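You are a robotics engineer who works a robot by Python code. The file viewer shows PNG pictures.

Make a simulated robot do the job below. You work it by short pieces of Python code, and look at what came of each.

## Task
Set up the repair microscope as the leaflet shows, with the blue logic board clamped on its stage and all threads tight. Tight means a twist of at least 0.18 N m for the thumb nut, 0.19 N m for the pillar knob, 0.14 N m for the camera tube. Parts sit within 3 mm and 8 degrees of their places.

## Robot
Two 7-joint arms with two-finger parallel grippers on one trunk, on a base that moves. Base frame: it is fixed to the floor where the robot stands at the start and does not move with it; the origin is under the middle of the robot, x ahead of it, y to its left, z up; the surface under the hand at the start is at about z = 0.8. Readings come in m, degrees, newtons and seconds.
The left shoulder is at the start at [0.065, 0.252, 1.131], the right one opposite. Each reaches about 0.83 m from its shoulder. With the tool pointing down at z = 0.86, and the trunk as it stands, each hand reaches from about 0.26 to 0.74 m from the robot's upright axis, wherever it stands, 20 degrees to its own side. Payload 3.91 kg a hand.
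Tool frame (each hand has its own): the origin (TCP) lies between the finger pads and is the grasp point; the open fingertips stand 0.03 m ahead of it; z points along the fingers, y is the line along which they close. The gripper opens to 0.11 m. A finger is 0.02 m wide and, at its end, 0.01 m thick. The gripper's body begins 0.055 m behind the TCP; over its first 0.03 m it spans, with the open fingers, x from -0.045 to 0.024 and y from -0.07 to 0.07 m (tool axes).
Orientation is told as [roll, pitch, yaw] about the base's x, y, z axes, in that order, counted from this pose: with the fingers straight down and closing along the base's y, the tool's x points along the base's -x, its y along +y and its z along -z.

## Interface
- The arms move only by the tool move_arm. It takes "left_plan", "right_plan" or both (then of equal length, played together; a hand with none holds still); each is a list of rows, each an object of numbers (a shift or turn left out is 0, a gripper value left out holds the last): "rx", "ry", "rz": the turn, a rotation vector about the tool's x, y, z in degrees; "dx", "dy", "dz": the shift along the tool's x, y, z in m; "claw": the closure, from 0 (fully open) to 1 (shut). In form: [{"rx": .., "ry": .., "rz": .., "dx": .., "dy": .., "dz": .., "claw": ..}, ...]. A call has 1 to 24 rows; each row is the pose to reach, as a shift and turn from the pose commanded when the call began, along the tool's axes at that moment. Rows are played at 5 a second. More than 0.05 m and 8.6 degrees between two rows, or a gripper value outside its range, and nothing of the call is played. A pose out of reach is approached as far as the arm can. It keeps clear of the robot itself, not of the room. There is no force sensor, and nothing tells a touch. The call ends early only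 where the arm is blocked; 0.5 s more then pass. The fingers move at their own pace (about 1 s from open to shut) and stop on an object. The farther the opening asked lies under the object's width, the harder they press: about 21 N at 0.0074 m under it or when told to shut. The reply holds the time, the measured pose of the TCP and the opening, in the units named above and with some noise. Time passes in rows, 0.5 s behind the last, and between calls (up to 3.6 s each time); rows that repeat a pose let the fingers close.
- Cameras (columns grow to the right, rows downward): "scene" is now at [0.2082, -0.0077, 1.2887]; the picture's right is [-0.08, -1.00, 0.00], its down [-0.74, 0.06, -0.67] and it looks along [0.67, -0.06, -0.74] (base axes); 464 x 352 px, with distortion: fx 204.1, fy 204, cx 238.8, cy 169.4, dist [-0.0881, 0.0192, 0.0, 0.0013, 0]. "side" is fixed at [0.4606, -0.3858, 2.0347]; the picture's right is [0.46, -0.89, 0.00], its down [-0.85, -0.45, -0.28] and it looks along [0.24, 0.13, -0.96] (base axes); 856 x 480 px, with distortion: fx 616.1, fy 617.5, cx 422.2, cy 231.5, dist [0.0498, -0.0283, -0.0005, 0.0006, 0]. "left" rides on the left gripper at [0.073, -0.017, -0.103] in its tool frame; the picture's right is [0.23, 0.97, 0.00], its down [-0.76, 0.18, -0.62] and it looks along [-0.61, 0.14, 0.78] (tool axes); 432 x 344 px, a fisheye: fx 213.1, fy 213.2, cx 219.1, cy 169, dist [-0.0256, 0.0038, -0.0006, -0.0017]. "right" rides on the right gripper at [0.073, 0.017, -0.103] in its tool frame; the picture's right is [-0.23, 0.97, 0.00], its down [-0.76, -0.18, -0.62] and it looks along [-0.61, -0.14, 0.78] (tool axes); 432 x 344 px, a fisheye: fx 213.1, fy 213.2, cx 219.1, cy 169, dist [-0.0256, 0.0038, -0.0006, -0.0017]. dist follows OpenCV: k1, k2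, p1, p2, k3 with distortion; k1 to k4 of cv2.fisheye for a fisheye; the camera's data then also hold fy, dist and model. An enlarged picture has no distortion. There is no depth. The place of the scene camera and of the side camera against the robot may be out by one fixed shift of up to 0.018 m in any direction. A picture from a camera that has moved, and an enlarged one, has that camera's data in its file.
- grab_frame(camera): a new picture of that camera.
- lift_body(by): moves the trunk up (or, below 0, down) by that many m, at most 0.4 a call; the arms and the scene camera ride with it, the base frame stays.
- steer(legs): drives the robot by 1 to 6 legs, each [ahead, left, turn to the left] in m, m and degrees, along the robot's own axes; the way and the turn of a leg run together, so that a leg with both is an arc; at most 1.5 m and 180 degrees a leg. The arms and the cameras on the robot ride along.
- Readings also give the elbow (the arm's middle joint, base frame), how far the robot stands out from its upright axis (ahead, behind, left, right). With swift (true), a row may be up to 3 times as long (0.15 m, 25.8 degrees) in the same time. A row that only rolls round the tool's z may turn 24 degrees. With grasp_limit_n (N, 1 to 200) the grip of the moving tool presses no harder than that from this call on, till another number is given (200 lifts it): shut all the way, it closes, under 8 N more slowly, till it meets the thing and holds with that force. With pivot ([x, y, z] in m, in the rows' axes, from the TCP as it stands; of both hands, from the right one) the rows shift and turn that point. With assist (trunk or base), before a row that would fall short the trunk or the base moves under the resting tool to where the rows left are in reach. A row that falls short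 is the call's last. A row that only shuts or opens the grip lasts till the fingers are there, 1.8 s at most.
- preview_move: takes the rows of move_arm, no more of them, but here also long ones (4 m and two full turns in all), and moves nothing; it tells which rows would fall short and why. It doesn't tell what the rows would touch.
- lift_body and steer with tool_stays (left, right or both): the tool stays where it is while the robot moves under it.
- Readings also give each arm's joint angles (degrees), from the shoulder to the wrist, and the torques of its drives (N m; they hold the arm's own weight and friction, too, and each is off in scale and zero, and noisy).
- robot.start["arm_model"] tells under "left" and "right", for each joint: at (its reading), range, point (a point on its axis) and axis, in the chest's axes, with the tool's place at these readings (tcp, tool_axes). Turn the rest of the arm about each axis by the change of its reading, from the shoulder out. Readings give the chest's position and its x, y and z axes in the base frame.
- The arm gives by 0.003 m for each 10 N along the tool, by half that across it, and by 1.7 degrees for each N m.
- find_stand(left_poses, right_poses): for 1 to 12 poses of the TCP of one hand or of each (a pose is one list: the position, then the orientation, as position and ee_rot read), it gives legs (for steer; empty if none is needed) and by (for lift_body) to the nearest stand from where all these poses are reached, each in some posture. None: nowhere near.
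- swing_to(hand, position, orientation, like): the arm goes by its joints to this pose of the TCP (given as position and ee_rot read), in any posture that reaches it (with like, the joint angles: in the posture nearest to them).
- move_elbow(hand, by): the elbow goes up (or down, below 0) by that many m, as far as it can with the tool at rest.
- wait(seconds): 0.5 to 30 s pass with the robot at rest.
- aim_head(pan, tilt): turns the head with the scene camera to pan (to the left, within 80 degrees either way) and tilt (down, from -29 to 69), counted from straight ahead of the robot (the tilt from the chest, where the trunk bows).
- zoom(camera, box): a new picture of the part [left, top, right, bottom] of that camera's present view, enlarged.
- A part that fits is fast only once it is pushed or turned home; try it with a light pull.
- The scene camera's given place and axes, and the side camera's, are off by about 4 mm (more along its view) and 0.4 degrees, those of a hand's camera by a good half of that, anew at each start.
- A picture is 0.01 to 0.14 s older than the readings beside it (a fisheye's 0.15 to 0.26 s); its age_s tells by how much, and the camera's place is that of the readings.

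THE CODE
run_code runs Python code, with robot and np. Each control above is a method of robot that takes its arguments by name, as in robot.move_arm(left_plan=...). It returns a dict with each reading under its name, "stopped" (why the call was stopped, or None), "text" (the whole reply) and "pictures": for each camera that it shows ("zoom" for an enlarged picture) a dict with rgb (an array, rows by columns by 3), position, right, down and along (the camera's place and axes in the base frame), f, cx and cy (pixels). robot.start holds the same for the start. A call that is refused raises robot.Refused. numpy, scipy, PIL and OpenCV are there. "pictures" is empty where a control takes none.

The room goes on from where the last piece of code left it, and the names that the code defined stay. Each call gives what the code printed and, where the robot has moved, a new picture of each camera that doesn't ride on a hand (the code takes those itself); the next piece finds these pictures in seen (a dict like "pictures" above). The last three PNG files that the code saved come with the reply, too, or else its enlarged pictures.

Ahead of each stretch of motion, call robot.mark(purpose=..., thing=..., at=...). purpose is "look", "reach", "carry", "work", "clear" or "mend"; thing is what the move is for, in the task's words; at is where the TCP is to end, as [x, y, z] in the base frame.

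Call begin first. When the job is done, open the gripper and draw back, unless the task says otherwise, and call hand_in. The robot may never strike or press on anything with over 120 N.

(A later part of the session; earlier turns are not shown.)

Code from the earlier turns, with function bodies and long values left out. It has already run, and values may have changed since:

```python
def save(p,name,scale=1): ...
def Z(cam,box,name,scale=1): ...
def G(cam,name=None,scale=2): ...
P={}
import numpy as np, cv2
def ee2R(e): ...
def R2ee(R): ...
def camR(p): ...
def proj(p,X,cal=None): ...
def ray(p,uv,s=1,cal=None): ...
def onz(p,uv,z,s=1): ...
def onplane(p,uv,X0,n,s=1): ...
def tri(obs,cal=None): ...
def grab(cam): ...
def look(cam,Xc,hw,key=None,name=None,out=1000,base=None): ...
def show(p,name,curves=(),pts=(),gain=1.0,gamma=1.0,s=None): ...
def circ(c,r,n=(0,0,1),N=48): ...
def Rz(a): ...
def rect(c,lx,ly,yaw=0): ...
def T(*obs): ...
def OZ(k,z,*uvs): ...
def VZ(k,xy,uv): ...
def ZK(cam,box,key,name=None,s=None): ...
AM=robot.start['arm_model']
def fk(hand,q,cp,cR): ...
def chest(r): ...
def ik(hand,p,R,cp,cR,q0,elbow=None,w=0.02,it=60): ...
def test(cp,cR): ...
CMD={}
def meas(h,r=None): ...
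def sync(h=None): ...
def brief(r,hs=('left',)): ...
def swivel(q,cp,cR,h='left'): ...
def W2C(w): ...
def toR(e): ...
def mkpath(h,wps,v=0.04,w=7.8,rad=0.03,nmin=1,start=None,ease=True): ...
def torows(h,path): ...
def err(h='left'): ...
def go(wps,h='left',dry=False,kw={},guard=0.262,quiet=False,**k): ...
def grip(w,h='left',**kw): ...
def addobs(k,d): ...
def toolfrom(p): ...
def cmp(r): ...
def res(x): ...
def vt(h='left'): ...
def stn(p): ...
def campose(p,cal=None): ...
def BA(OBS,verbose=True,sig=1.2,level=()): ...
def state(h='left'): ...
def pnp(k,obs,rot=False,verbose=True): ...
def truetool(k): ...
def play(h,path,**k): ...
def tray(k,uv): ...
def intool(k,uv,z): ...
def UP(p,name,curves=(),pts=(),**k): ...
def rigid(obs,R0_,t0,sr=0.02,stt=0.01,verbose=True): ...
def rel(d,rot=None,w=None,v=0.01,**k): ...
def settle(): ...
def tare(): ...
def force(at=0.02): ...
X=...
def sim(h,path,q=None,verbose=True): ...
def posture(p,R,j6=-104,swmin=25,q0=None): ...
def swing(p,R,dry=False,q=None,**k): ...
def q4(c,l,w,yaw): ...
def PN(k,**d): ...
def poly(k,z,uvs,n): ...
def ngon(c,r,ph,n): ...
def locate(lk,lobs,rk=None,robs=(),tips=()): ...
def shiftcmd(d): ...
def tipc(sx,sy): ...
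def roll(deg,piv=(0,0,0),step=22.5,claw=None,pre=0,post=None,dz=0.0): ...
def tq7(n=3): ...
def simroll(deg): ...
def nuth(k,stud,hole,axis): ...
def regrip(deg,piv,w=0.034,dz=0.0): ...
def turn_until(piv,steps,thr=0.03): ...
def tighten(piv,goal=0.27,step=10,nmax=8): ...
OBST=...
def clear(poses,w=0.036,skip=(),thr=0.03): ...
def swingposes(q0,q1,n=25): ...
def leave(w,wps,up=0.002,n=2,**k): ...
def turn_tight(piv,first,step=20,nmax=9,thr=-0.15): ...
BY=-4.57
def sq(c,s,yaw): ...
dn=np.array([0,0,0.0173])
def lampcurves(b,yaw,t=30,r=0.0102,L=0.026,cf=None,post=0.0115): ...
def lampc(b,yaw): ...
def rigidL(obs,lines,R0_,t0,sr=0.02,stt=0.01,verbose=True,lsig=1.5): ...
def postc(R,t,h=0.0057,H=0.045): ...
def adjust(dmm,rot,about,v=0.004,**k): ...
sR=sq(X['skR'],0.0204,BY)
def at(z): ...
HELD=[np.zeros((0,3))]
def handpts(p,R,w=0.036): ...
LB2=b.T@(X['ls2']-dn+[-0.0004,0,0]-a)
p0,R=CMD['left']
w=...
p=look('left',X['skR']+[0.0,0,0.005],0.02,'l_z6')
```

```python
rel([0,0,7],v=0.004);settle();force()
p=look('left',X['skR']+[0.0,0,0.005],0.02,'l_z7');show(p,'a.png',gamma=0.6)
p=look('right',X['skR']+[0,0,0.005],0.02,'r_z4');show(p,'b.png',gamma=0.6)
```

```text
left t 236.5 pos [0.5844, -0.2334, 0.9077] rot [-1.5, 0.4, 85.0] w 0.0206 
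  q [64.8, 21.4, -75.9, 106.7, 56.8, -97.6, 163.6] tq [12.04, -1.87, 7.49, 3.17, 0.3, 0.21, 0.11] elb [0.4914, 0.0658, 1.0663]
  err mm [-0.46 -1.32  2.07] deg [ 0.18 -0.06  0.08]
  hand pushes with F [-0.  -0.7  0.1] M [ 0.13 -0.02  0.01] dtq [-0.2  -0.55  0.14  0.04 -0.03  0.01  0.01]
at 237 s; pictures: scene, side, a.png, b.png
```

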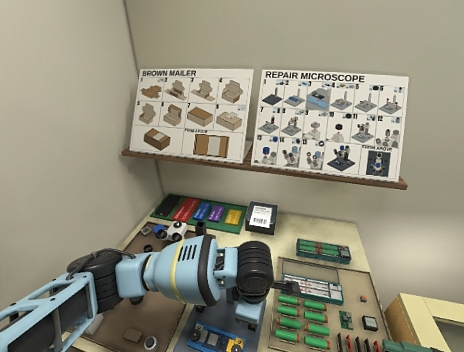

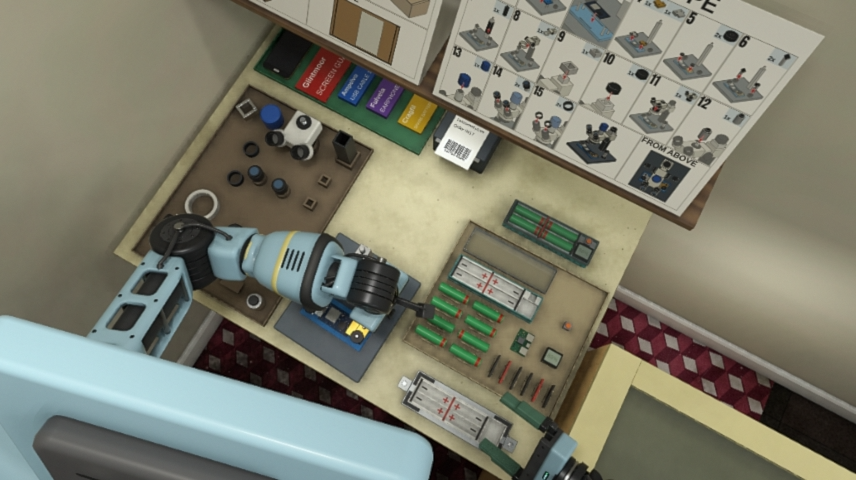

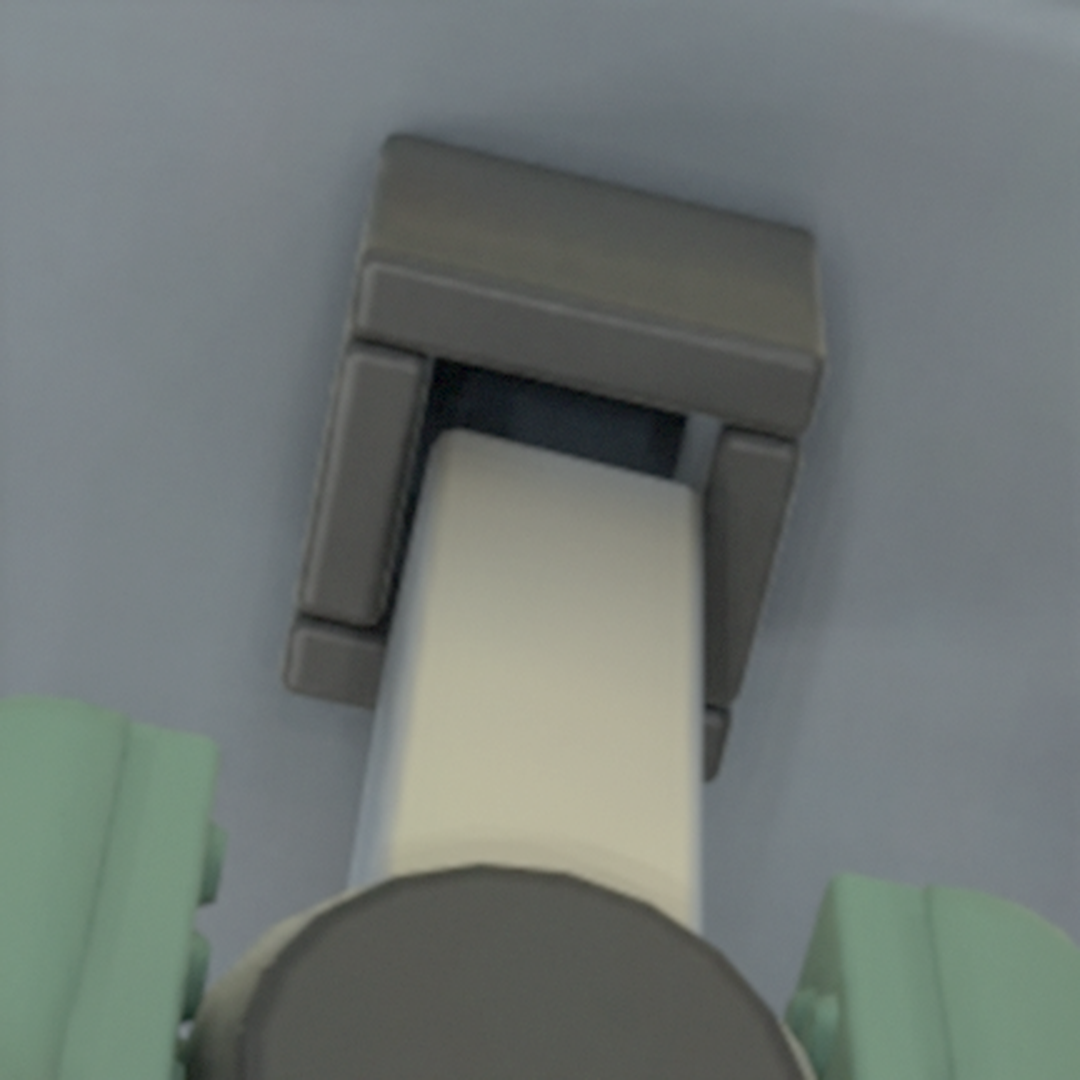

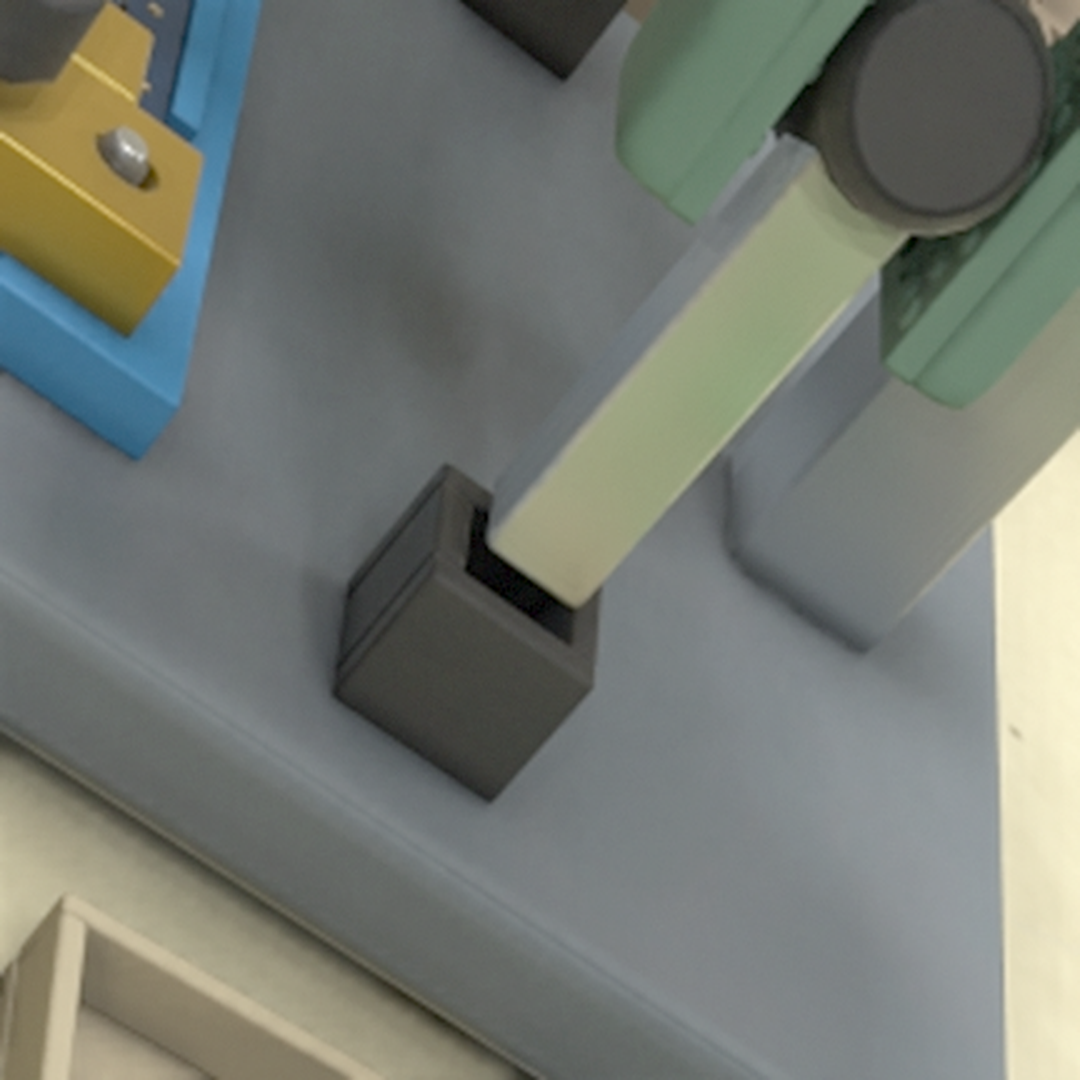

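```python
pnp('l_z7',[(sR[1],(361,253)),(sR[2],(826,353)),(sR[0],(281,689)),(sR[3],(716,783)),(sR[1]-dn,(386,132)),(sR[2]-dn,(816,231))])
pnp('r_z4',[(sR[2],(432,573)),(sR[3],(446,463)),(sR[1],(594,688)),(sR[2]-dn,(333,693)),(sR[1]-dn,(490,802))])
h=0.0057
Rl,tl=rigidL([],[('l_z7',(-h,-h,0),(h,-h,0),(465,429)),('l_z7',(-h,-h,0),(h,-h,0),(680,481)),('l_z7',(h,-h,0),(h,-h,.04),(424,480)),('l_z7',(h,-h,0),(h,-h,.04),(370,870)),('l_z7',(-h,-h,0),(-h,-h,.04),(703,540)),('l_z7',(-h,-h,0),(-h,-h,.04),(701,920)),
 ('r_z4',(-h,-h,0),(h,-h,0),(500,556)),('r_z4',(-h,-h,0),(h,-h,0),(570,605)),('r_z4',(h,-h,0),(h,-h,.04),(595,594)),('r_z4',(h,-h,0),(h,-h,.04),(905,240)),('r_z4',(-h,-h,0),(-h,-h,.04),(497,527)),('r_z4',(-h,-h,0),(-h,-h,.04),(800,175)),('r_z4',(-h,h,0),(-h,h,.04),(500,478)),('r_z4',(-h,h,0),(-h,h,.04),(680,267))],Rz(BY),X['skR']+[0,0,0.0],sr=0.03)
sRi=sq(X['skR'],0.0127,BY)
show(P['l_z7'],'a.png',[sR,(sRi,'lime')]+postc(Rl,tl),gamma=0.6);show(P['r_z4'],'b.png',[sR,(sRi,'lime')]+postc(Rl,tl),gamma=0.6)
```

```text
pnp l_z7 [-0.07 -0.42 -0.34] [-0.03  0.07 -0.17] res [ 2.3 -3.5 -1.6  4.8 -0.3  0.  -3.3  1.6  2.8 -2.9  0.1  0. ]
pnp r_z4 [-1.33 -3.5   1.31] [-0.01 -0.02  0.01] res [-0.2  0.2 -0.6 -2.6  0.2 -0.7 -1.1  2.   1.8  1.3]
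shift [0.01 1.13 3.  ] turn [ 1.95 -0.01 -0.53] res [-0.6 -0.8  7.3  2.5 -6.9 -1.7  1.2 -0.1  2.1 -1.4 -4.8 -2.6  0.4  2.3]
at 237 s; pictures: a.png, b.png
```

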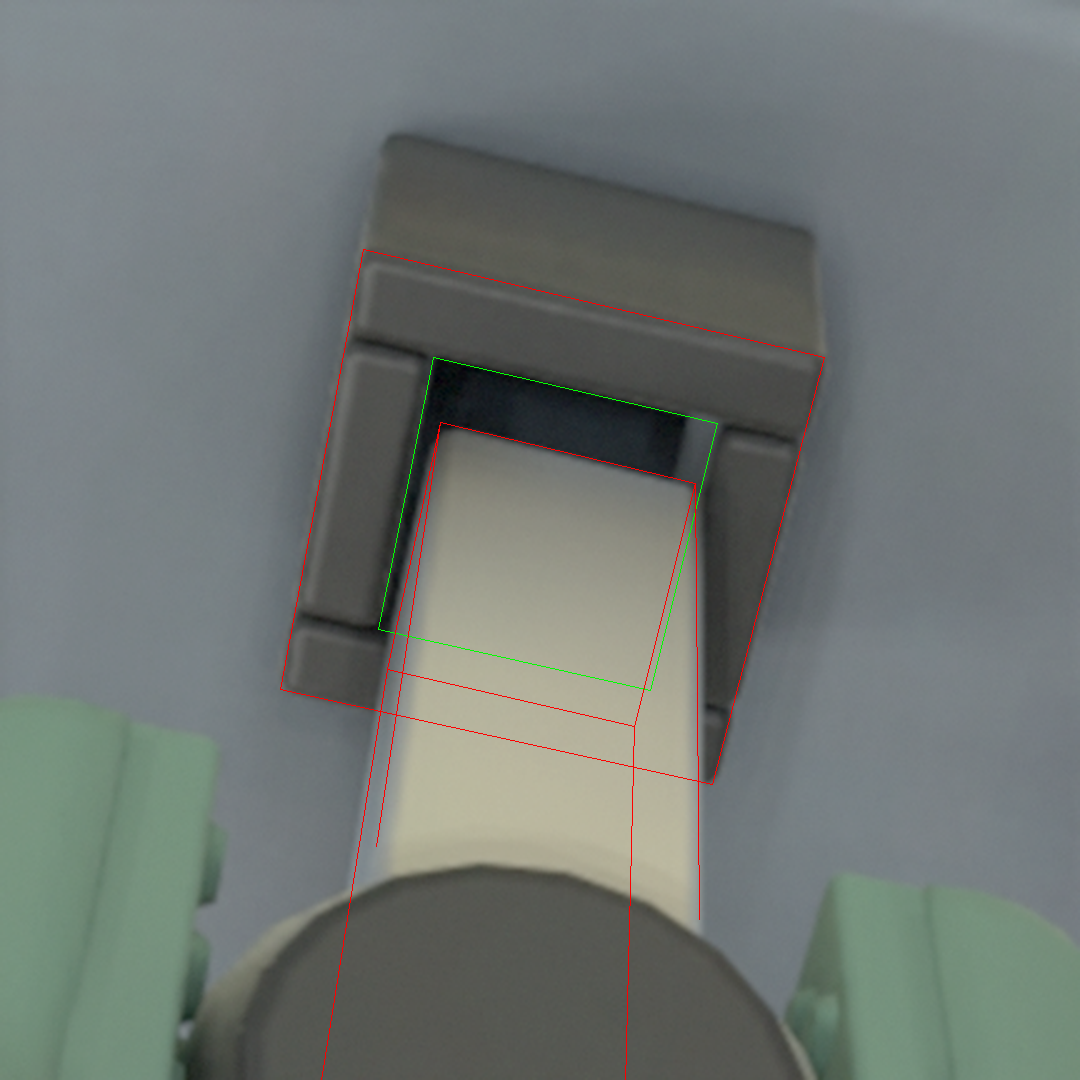

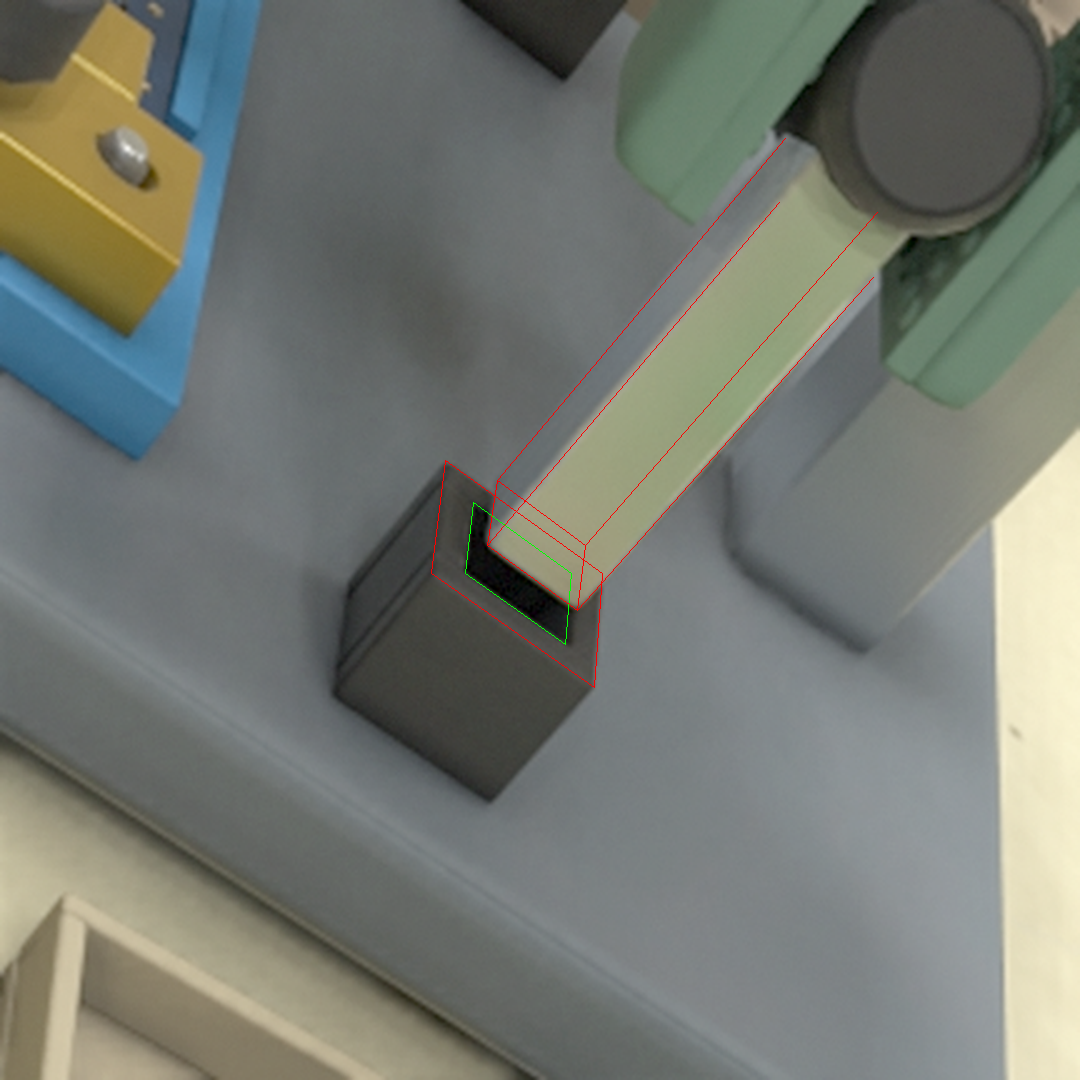

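```python
adjust([0,-1.15,-1.8],[-1.5,0,0.3],LB2);settle();tare()
p=look('left',X['skR']+[0.0,0,0.005],0.02,'l_z8');show(p,'a.png',gamma=0.6)
p=look('right',X['skR']+[0,0,0.005],0.02,'r_z5');show(p,'b.png',gamma=0.6)
```

```text
left t 237.5 pos [0.5835, -0.2329, 0.9061] rot [-1.6, 2.1, 85.1] w 0.0206 
  q [64.1, 22.1, -75.4, 107.0, 56.8, -96.1, 163.1] tq [11.13, -0.92, 7.44, 3.21, 0.19, 0.37, 0.07] elb [0.4929, 0.07, 1.0671]
  err mm [-1.33 -1.42  2.43] deg [-0.03 -0.01 -0.12]
at 238 s; pictures: scene, side, a.png, b.png
```

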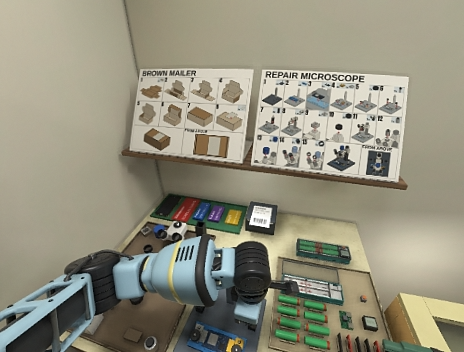

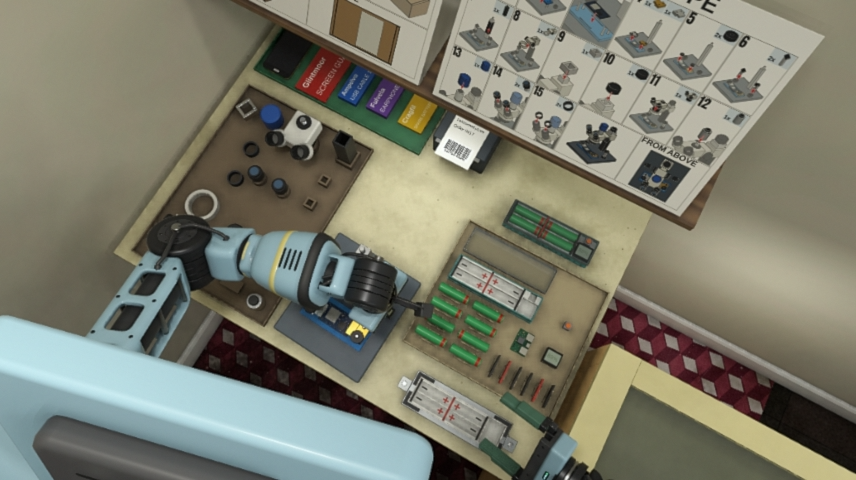

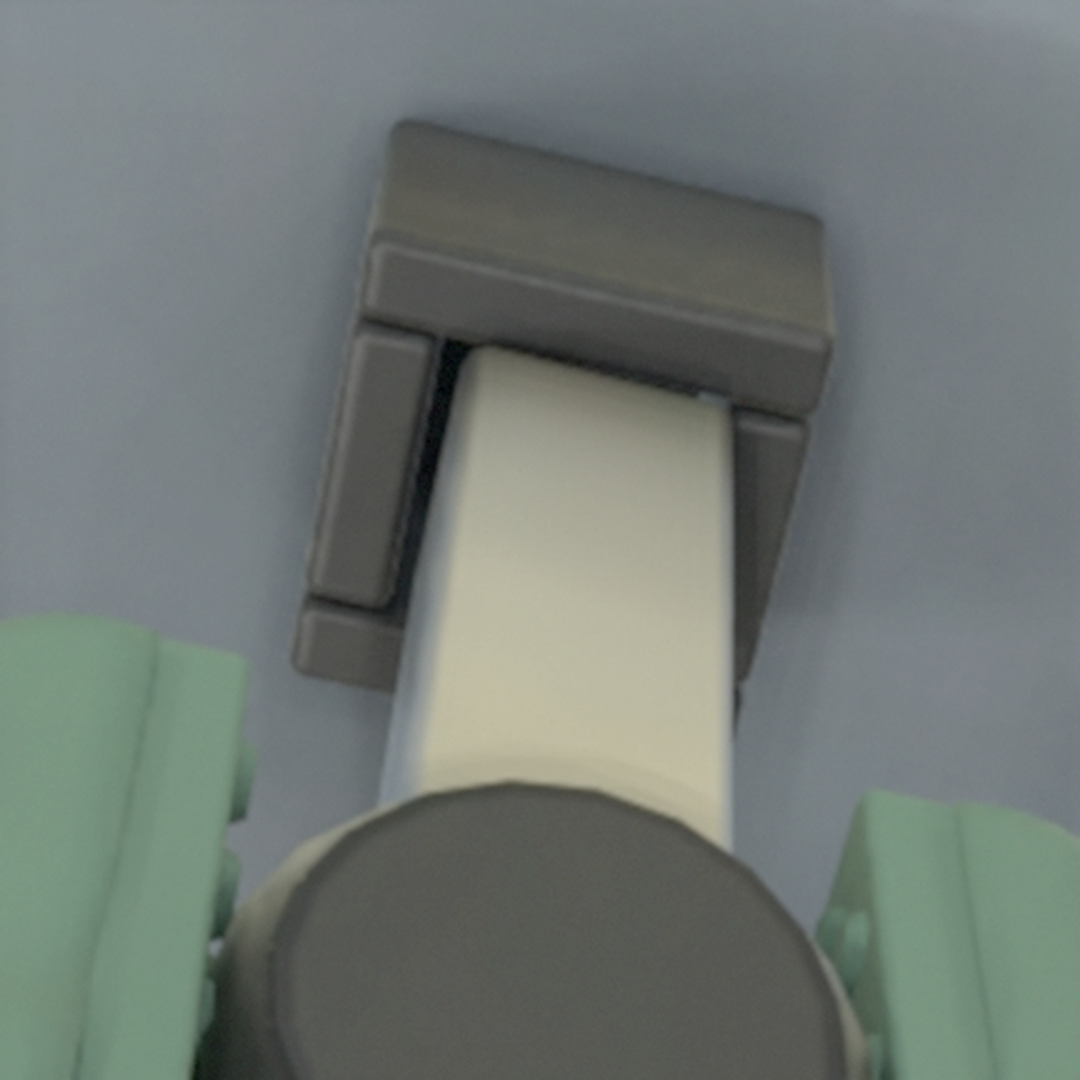

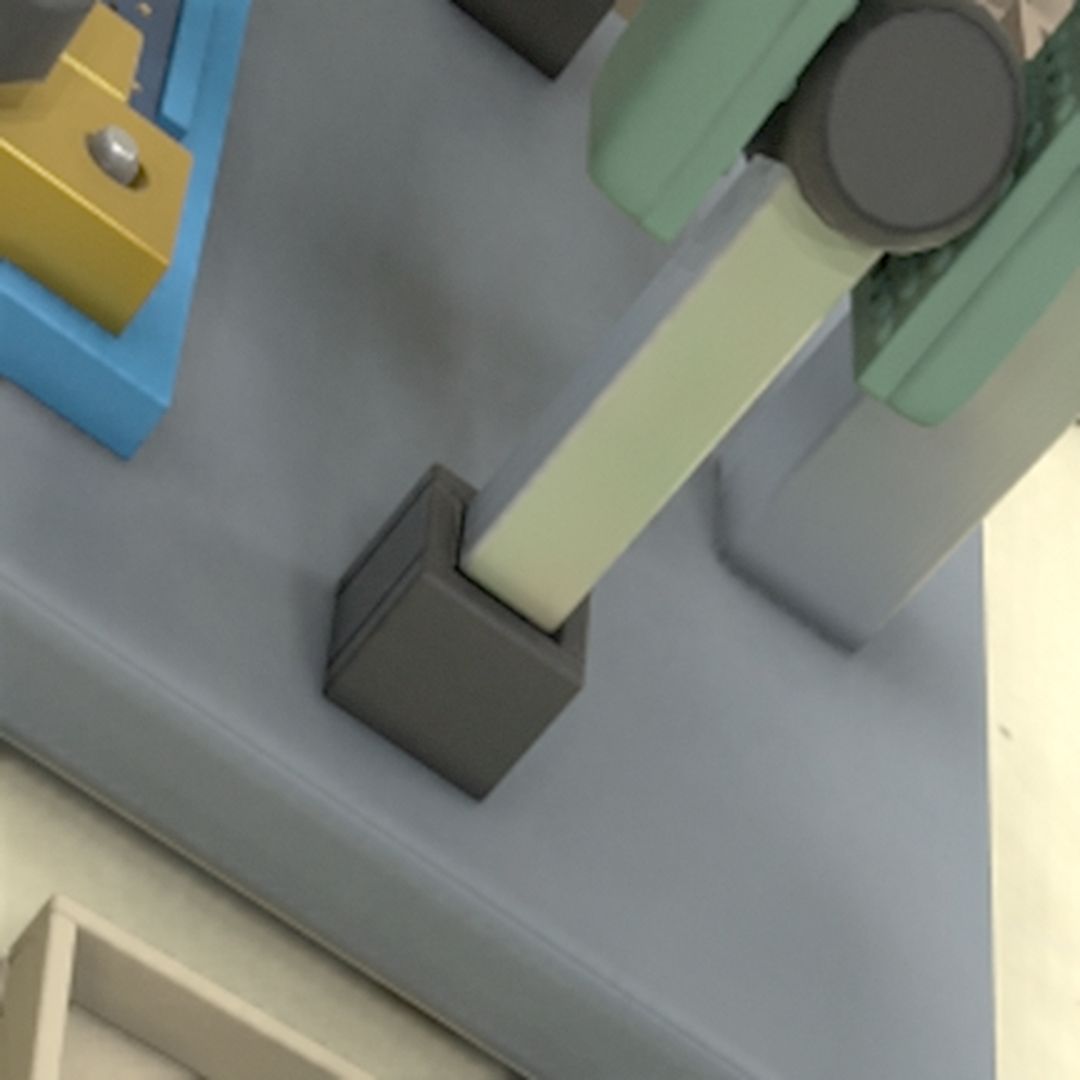

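```python
p0,R=CMD['left']
play('left',[(p0+[0.0005,0.0003,0],R,1.0),(p0+[0.0005,0.0003,-0.0015],R,1.0),(p0+[0.0005,0.0003,-0.0035],R,1.0)]);w=force()
if w[2]>-3.5:
    robot.mark(purpose='carry',thing='lamp (right)',at=[float(v) for v in p0-[0,0,0.018]])
    rel([0,0,-17],v=0.005);w=force()
p=look('left',X['skR']+[0.0,0,0.005],0.02,'l_z9');show(p,'a.png',gamma=0.6)
p=look('right',X['skR']+[0,0,0.012],0.03,'r_z3');show(p,'b.png',lampc(X['skR']-dn,BY+180)[:2],gamma=0.6)
```

```text
left t 238.9 pos [0.5853, -0.2309, 0.9036] rot [-1.6, 2.4, 85.1] w 0.0206 
  q [63.7, 22.4, -75.4, 106.9, 56.6, -95.5, 162.6] tq [10.94, 0.61, 7.08, 2.94, 0.11, -0.1, 0.05] elb [0.4888, 0.0706, 1.0607]
  err mm [-0.03  0.28  3.43] deg [-0.33  0.01 -0.12]
  hand pushes with F [ 0.4  3.  -0.9] M [-0.19  0.01 -0.07] dtq [-0.39  1.79 -0.14 -0.53 -0.15 -0.39 -0.07]
left t 240.2 pos [0.585, -0.233, 0.8882] rot [-1.6, 2.1, 85.1] w 0.0206 
  q [62.6, 22.1, -76.2, 105.3, 55.0, -94.2, 161.9] tq [9.09, -1.15, 5.7, 2.45, 0.13, 0.32, 0.09] elb [0.4872, 0.0691, 1.0599]
  err mm [-0.33 -1.82  5.03] deg [-0.03 -0.01 -0.12]
  hand pushes with F [ 0.4 -1.1 -6. ] M [ 0.16 -0.08 -0.02] dtq [-2.24  0.03 -1.52 -1.02 -0.13  0.03 -0.03]
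at 240 s; pictures: scene, side, a.png, b.png
```

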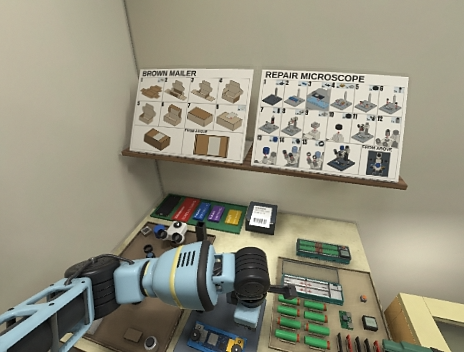

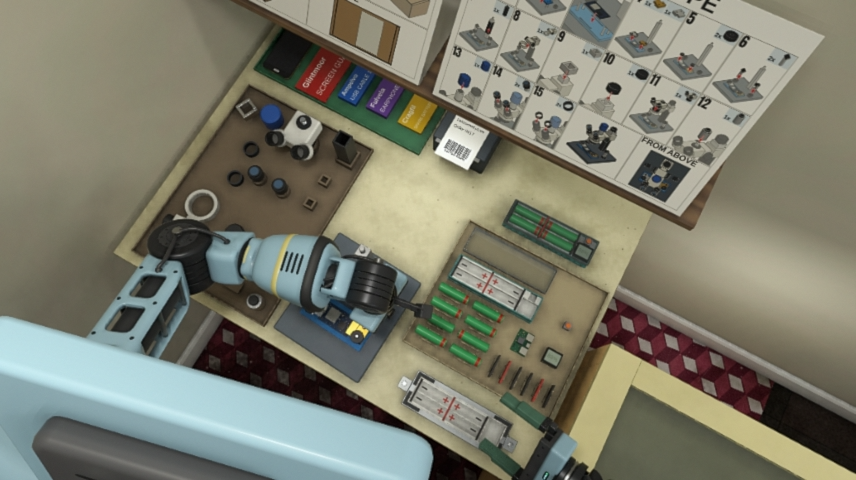

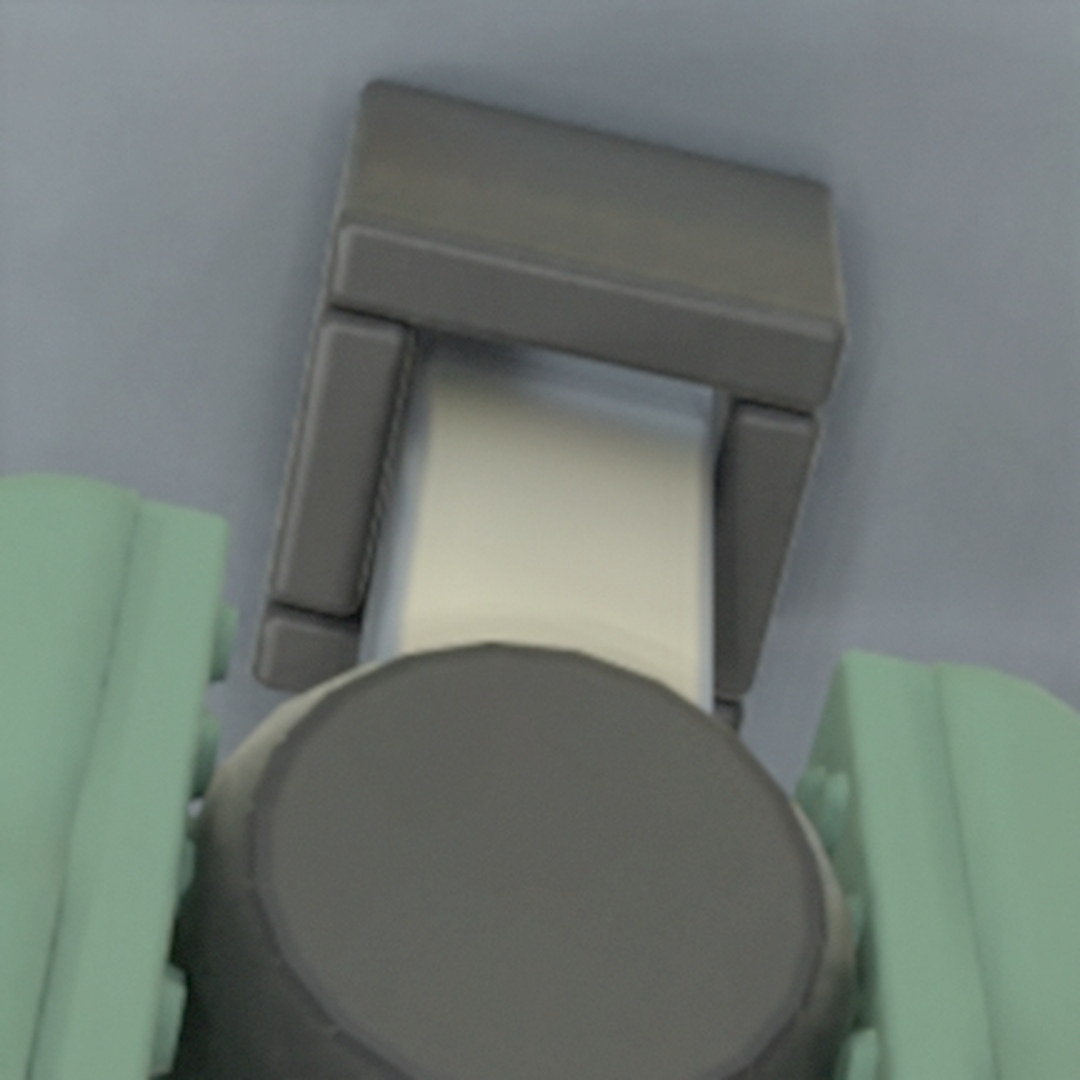

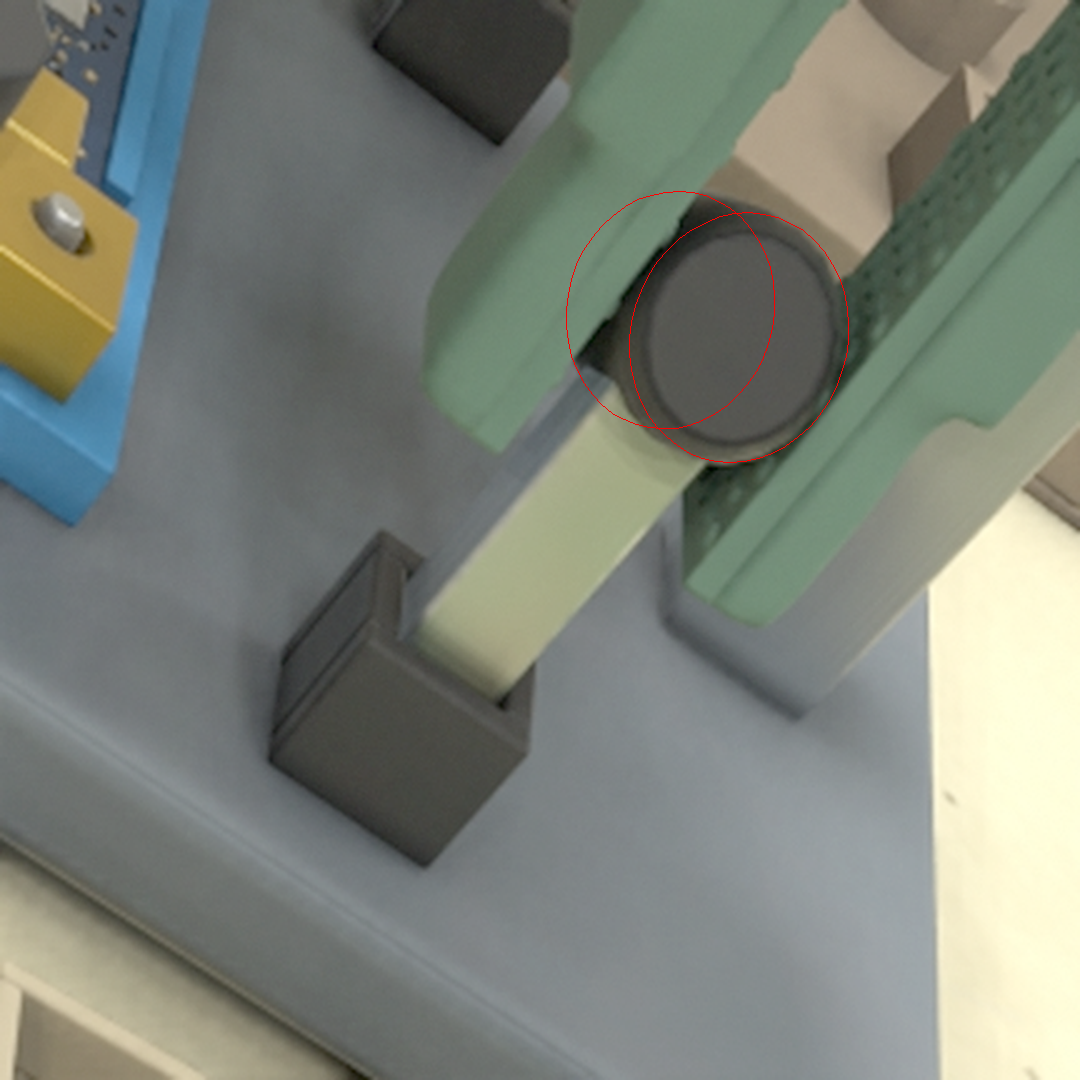

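```python
p=look('side',(0.833,-0.004,0.86),0.055,'sd_slv');show(p,'a.png',gamma=0.5)
p=look('right',(0.833,-0.004,0.86),0.07,'r_slv');show(p,'b.png',gamma=0.6)
p=look('right',(0.64,-0.165,0.985),0.035,'r_pil');show(p,'c.png',pts=[X['stud']],gamma=0.8)
print(AM['left']['range'])
```

```text
[[-66.0, 170.0], [-23.0, 147.0], [-147.0, 147.0], [2.0, 144.0], [-164.0, 164.0], [-115.0, 115.0], [-172.0, 172.0]]
at 240 s; pictures: a.png, b.png, c.png
```

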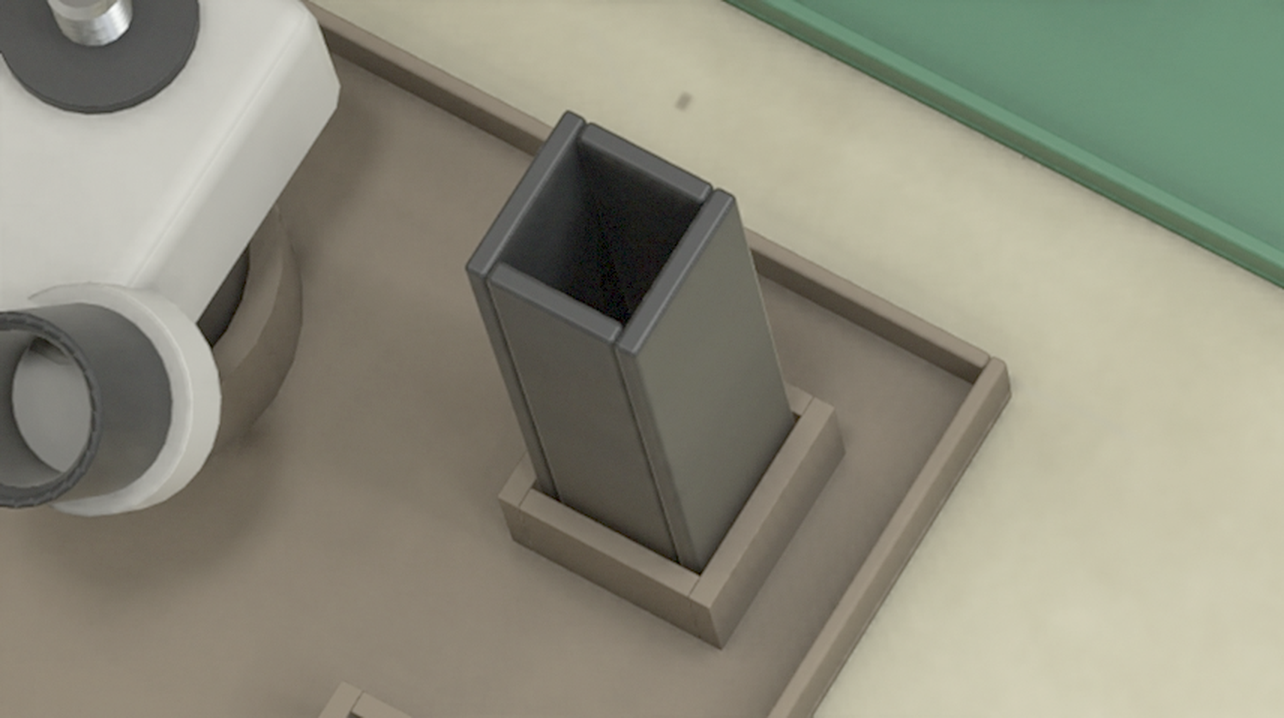

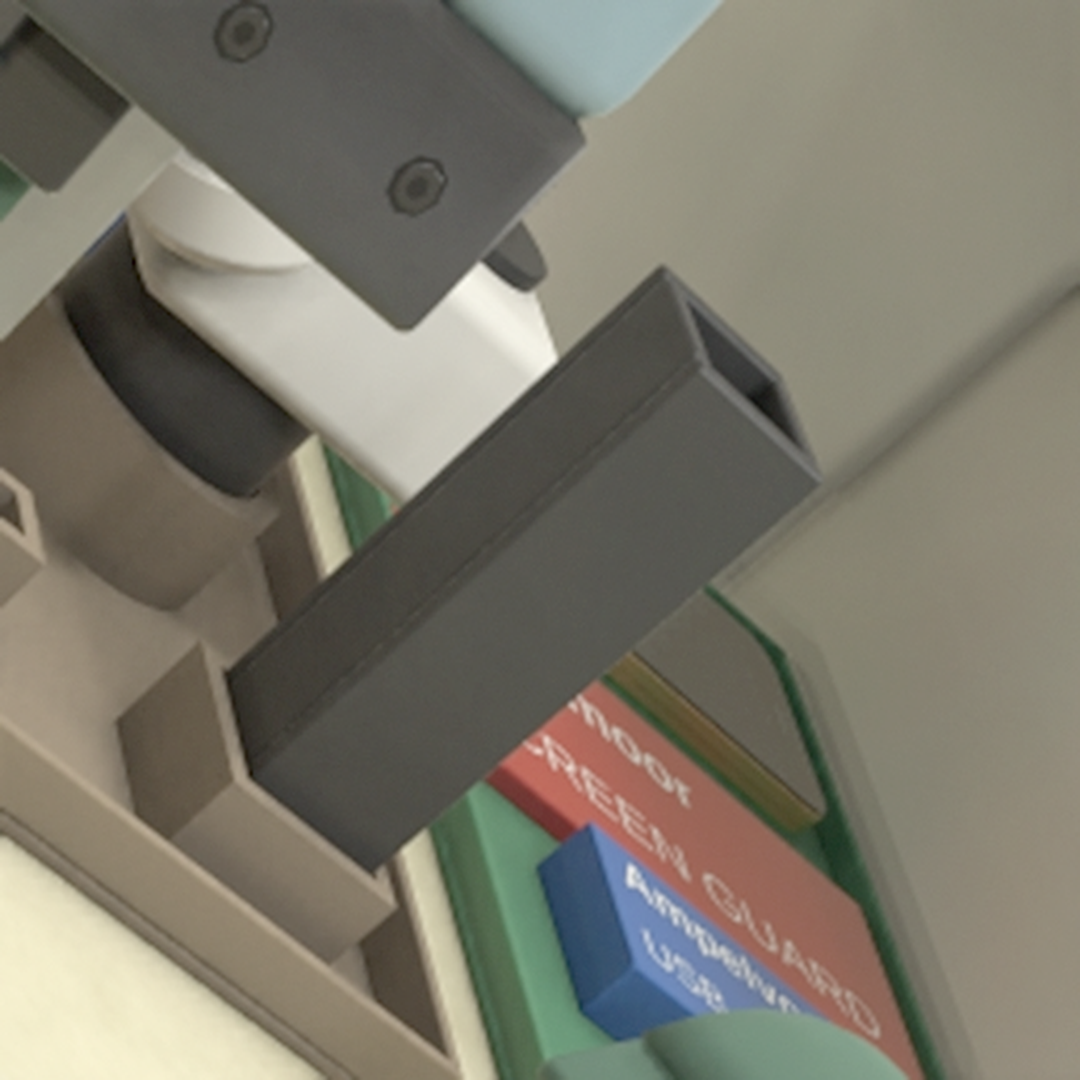

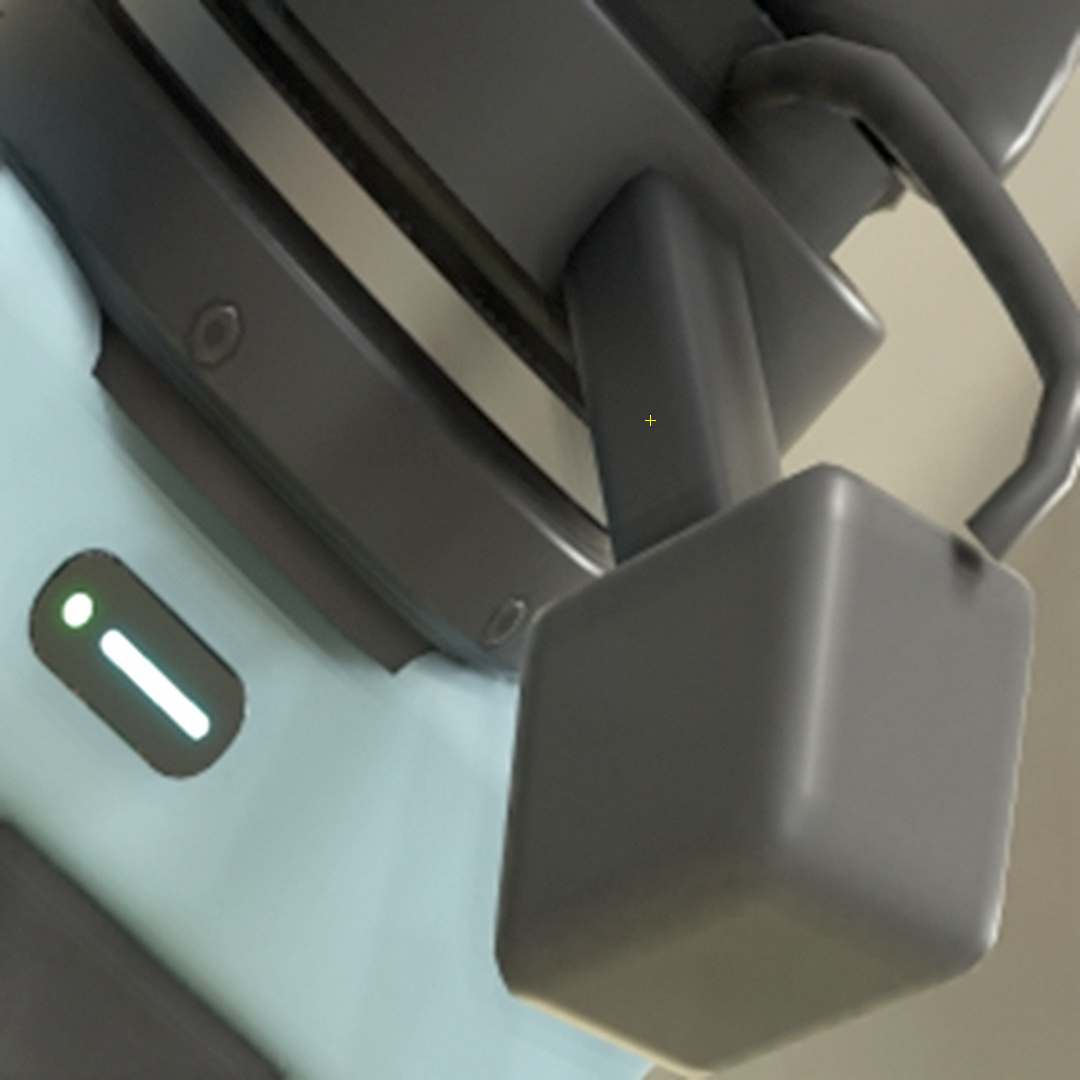

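```python
sb=OZ('sd_slv',0.801,(721,648),(845,450),(514,539));print(sb.round(4))
st_=OZ('sd_slv',0.8183,(711,610),(835,406),(498,497));print(st_.round(4))
pnp('r_slv',[(sb[0],(168,843)),(sb[1],(331,964)),(sb[2],(117,720)),(st_[0],(234,778)),(st_[1],(395,910)),(st_[2],(202,640))])
tp=np.array([T(('sd_slv',569,109),('r_slv',782,378)),T(('sd_slv',736,196),('r_slv',821,482)),T(('sd_slv',634,357),('r_slv',703,372)),T(('sd_slv',465,269),('r_slv',665,265))])
print(tp.mean(0),[np.linalg.norm(tp[i]-tp[i-1]).round(4) for i in range(4)],np.degrees(np.arctan2(*(tp[0]+tp[1]-tp[2]-tp[3])[[1,0]])))
print(OZ('sd_slv',tp[:,2].mean(),(582,137),(708,200),(624,324),(499,262)).round(4), 'stand centre',(st_[1]+st_[2])/2)
T(('sd_slv',465,269),('l_slv',474,615));T(('sd_slv',569,109),('l_slv',740,661))
```

```text
[[ 0.8145 -0.0211  0.801 ]
 [ 0.8541 -0.022   0.801 ]
 [ 0.8154  0.0181  0.801 ]]
[[ 0.8144 -0.0216  0.8183]
 [ 0.8544 -0.0219  0.8183]
 [ 0.8154  0.0184  0.8183]]
pnp r_slv [-3.45 -5.39 -0.57] [ 0.11  0.1  -0.03] res [-10.8   8.9 -13.6  10.    9.4  -7.5   5.2  -0.4   6.3  -6.8   3.1  -3.9]
[0.8505 0.0125 0.9027] [0.22 0.22]
[ 0.8497 -0.0168  0.9023] [0.01 0.01]
[ 0.8199 -0.0164  0.9024] [0.48 0.48]
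[0.8204 0.0131 0.903 ] [0.51 0.51]
[ 0.8351 -0.0019  0.9026] [np.float64(0.0301), np.float64(0.0293), np.float64(0.0298), np.float64(0.0295)] -0.868375190470672
[[ 0.8472  0.0086  0.9026]
 [ 0.847  -0.0134  0.9026]
 [ 0.8235 -0.0122  0.9026]
 [ 0.8235  0.0095  0.9026]] stand centre [ 0.8349 -0.0018  0.8183]
[0.819  0.0124 0.9055] [0.18 0.18]
[0.8492 0.0117 0.9045] [0.47 0.47]
at 240 s; pictures: none, as the robot has not moved
```

```python
HELD[0]=np.zeros((0,3))
X['slv']=np.array([0.8343,-0.0024,0.9048]);SY=-0.9
OBST['lamp2']=((0.584,-0.2327),0.014,0.890);OBST['sleeve']=((0.8343,-0.0024),0.021,0.905)
del OBST['head'];OBST['etR']=((0.778,0.066),0.018,0.899);OBST['etL']=((0.779,0.126),0.018,0.899);OBST['hbody']=((0.825,0.095),0.04,0.875);OBST['hstud']=((0.8384,0.0946),0.005,0.89)
TH=52
def Rt(th,yaw): return Rz(yaw)@ee2R([0,-th,0])
Rg=Rt(TH,SY);print(Rg[:,2],R2ee(Rg))
gs=X['slv']+[0,0,-0.017]-0.012*Rg[:,2]
p0,R=CMD['left']
pathA=leave(0.036,[(p0+[0,0,0.04],None),((0.535,-0.21,0.95),[0,0,65]),((0.53,-0.11,0.97),Rt(8,25),0.05),((0.63,-0.02,0.985),Rt(32,3)),(gs-0.07*Rg[:,2]+[0,0,0.005],Rg),(gs-0.045*Rg[:,2],Rg,None,0.015)],up=0.002)
qA,_,_=sim('left',pathA);clear(pathA,w=0.05,thr=0.03)
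pin=mkpath('left',[(gs,Rg)],start=pathA[-1][:2]);qB,_,_=sim('left',pin,q=qA);clear(pin,w=0.05,skip=('sleeve',))
SB=Rg.T@(X['slv']-[0,0,0.1038]-gs);print('sleeve bottom in tool',SB)
Rp=Rt(TH,BY);top=np.array([0.6404,-0.165,1.0045])-Rp@SB;home=top-[0,0,1.0045-0.818]
pc=mkpath('left',[(gs+[0,0,0.03],None),(gs+[-0.02,-0.01,0.1],None),(top+[0.05,0.04,0.012],Rp),(top,Rp)],start=(gs,Rg));qC,_,_=sim('left',pc,q=qB)
pd=mkpath('left',[(home,Rp)],start=(top,Rp),v=0.02);sim('left',pd,q=qC);clear(pd,w=0.03,thr=0.04)
```

```text
[ 0.7879 -0.0124 -0.6157] [  0.  -52.   -0.9]
sim left rows 22 err 0.0000 elbow ymax 0.249 zmin 1.058 end [0.432 0.209 1.133] q [ 70.  51. -85.  99.  15. -49.  77.] j6 -102..-49 j7 75..163 j2min 22
clearance {'pillar': (0.0068, 0), 'pRL': (0.0272, 0), 'lamp2': (0.0097, 3), 'sleeve': (0.011, 21), 'etR': (0.0201, 21)}
sim left rows 3 err 0.0000 elbow ymax 0.204 zmin 1.119 end [0.452 0.184 1.119] q [ 70.  45. -86.  87.  15. -43.  75.] j6 -48..-43 j7 75..76 j2min 45
clearance {'etR': (0.0111, 2), 'hbody': (0.0231, 1)}
sleeve bottom in tool [ 0.0684 -0.      0.0654]
sim left rows 11 err 0.0000 elbow ymax 0.214 zmin 1.129 end [0.501 0.154 1.182] q [ 86.  38. -83. 139.  28. -98.  87.] j6 -98..-45 j7 71..87 j2min 38
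sim left rows 11 err 0.0000 elbow ymax 0.156 zmin 1.093 end [0.465 0.149 1.093] q [  68.   37. -100.  124.   -1.  -82.   95.] j6 -97..-82 j7 87..95 j2min 37
clearance {'pillar': (0.0, 5), 'pRL': (0.0345, 10), 'lamp1': (0.0373, 10), 'lamp2': (0.0372, 10)}
at 240 s; pictures: none, as the robot has not moved
```

```python
pathA=leave(0.036,[(p0+[0,0,0.042],[0,0,85]),((0.535,-0.21,0.95),[0,0,65]),((0.535,-0.11,0.97),Rt(8,25),0.05),((0.64,-0.025,0.985),Rt(32,3)),(gs-0.07*Rg[:,2]+[0,0,0.005],Rg),(gs-0.05*Rg[:,2],Rg,None,0.015)],up=0.002)
sim('left',pathA);clear(pathA,w=0.036,thr=0.03)
robot.mark(purpose='reach',thing='sleeve',at=[float(v) for v in gs])
play('left',pathA);settle();state()
sv=sq(X['slv'],0.0296,SY);svs=sq(np.array([0.8349,-0.0018,0.8183]),0.040,-0.9)
p=look('left',X['slv']-[0,0,0.045],0.065,'l_a1');show(p,'a.png',[sv,svs],gamma=0.6)
p=look('right',(0.64,-0.165,0.985),0.035,'r_pil');show(p,'b.png',pts=[X['stud']],gamma=0.8)
p=look('side',(0.64,-0.165,0.985),0.025,'sd_pil');show(p,'c.png',pts=[X['stud']],gamma=0.8)
```

```text
sim left rows 21 err 0.0000 elbow ymax 0.244 zmin 1.058 end [0.43  0.212 1.134] q [ 70.  51. -85. 100.  15. -50.  77.] j6 -102..-50 j7 75..163 j2min 22
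clearance {'pillar': (0.0068, 0), 'lamp2': (0.0046, 1), 'etR': (0.0262, 20), 'sleeve': (0.0116, 20)}
left t 244.9 pos [0.7838, -0.0029, 0.9293] rot [0.0, -52.1, -0.7] w 0.0494 
  q [70.6, 51.5, -85.8, 101.0, 15.1, -50.3, 77.2] tq [11.23, 3.8, 8.76, 2.38, -0.34, 0.3, 0.17] elb [0.4332, 0.2123, 1.1357]
  err mm [-1.65 -1.27  3.33] deg [-0.  -0.1  0.2]
cam-cmd [-1.8 -1.4  2.8] [-0.04 -0.02  0.22] read-cmd [-1.5 -1.2  3.1]
at 245 s; pictures: scene, side, a.png, b.png, c.png
```

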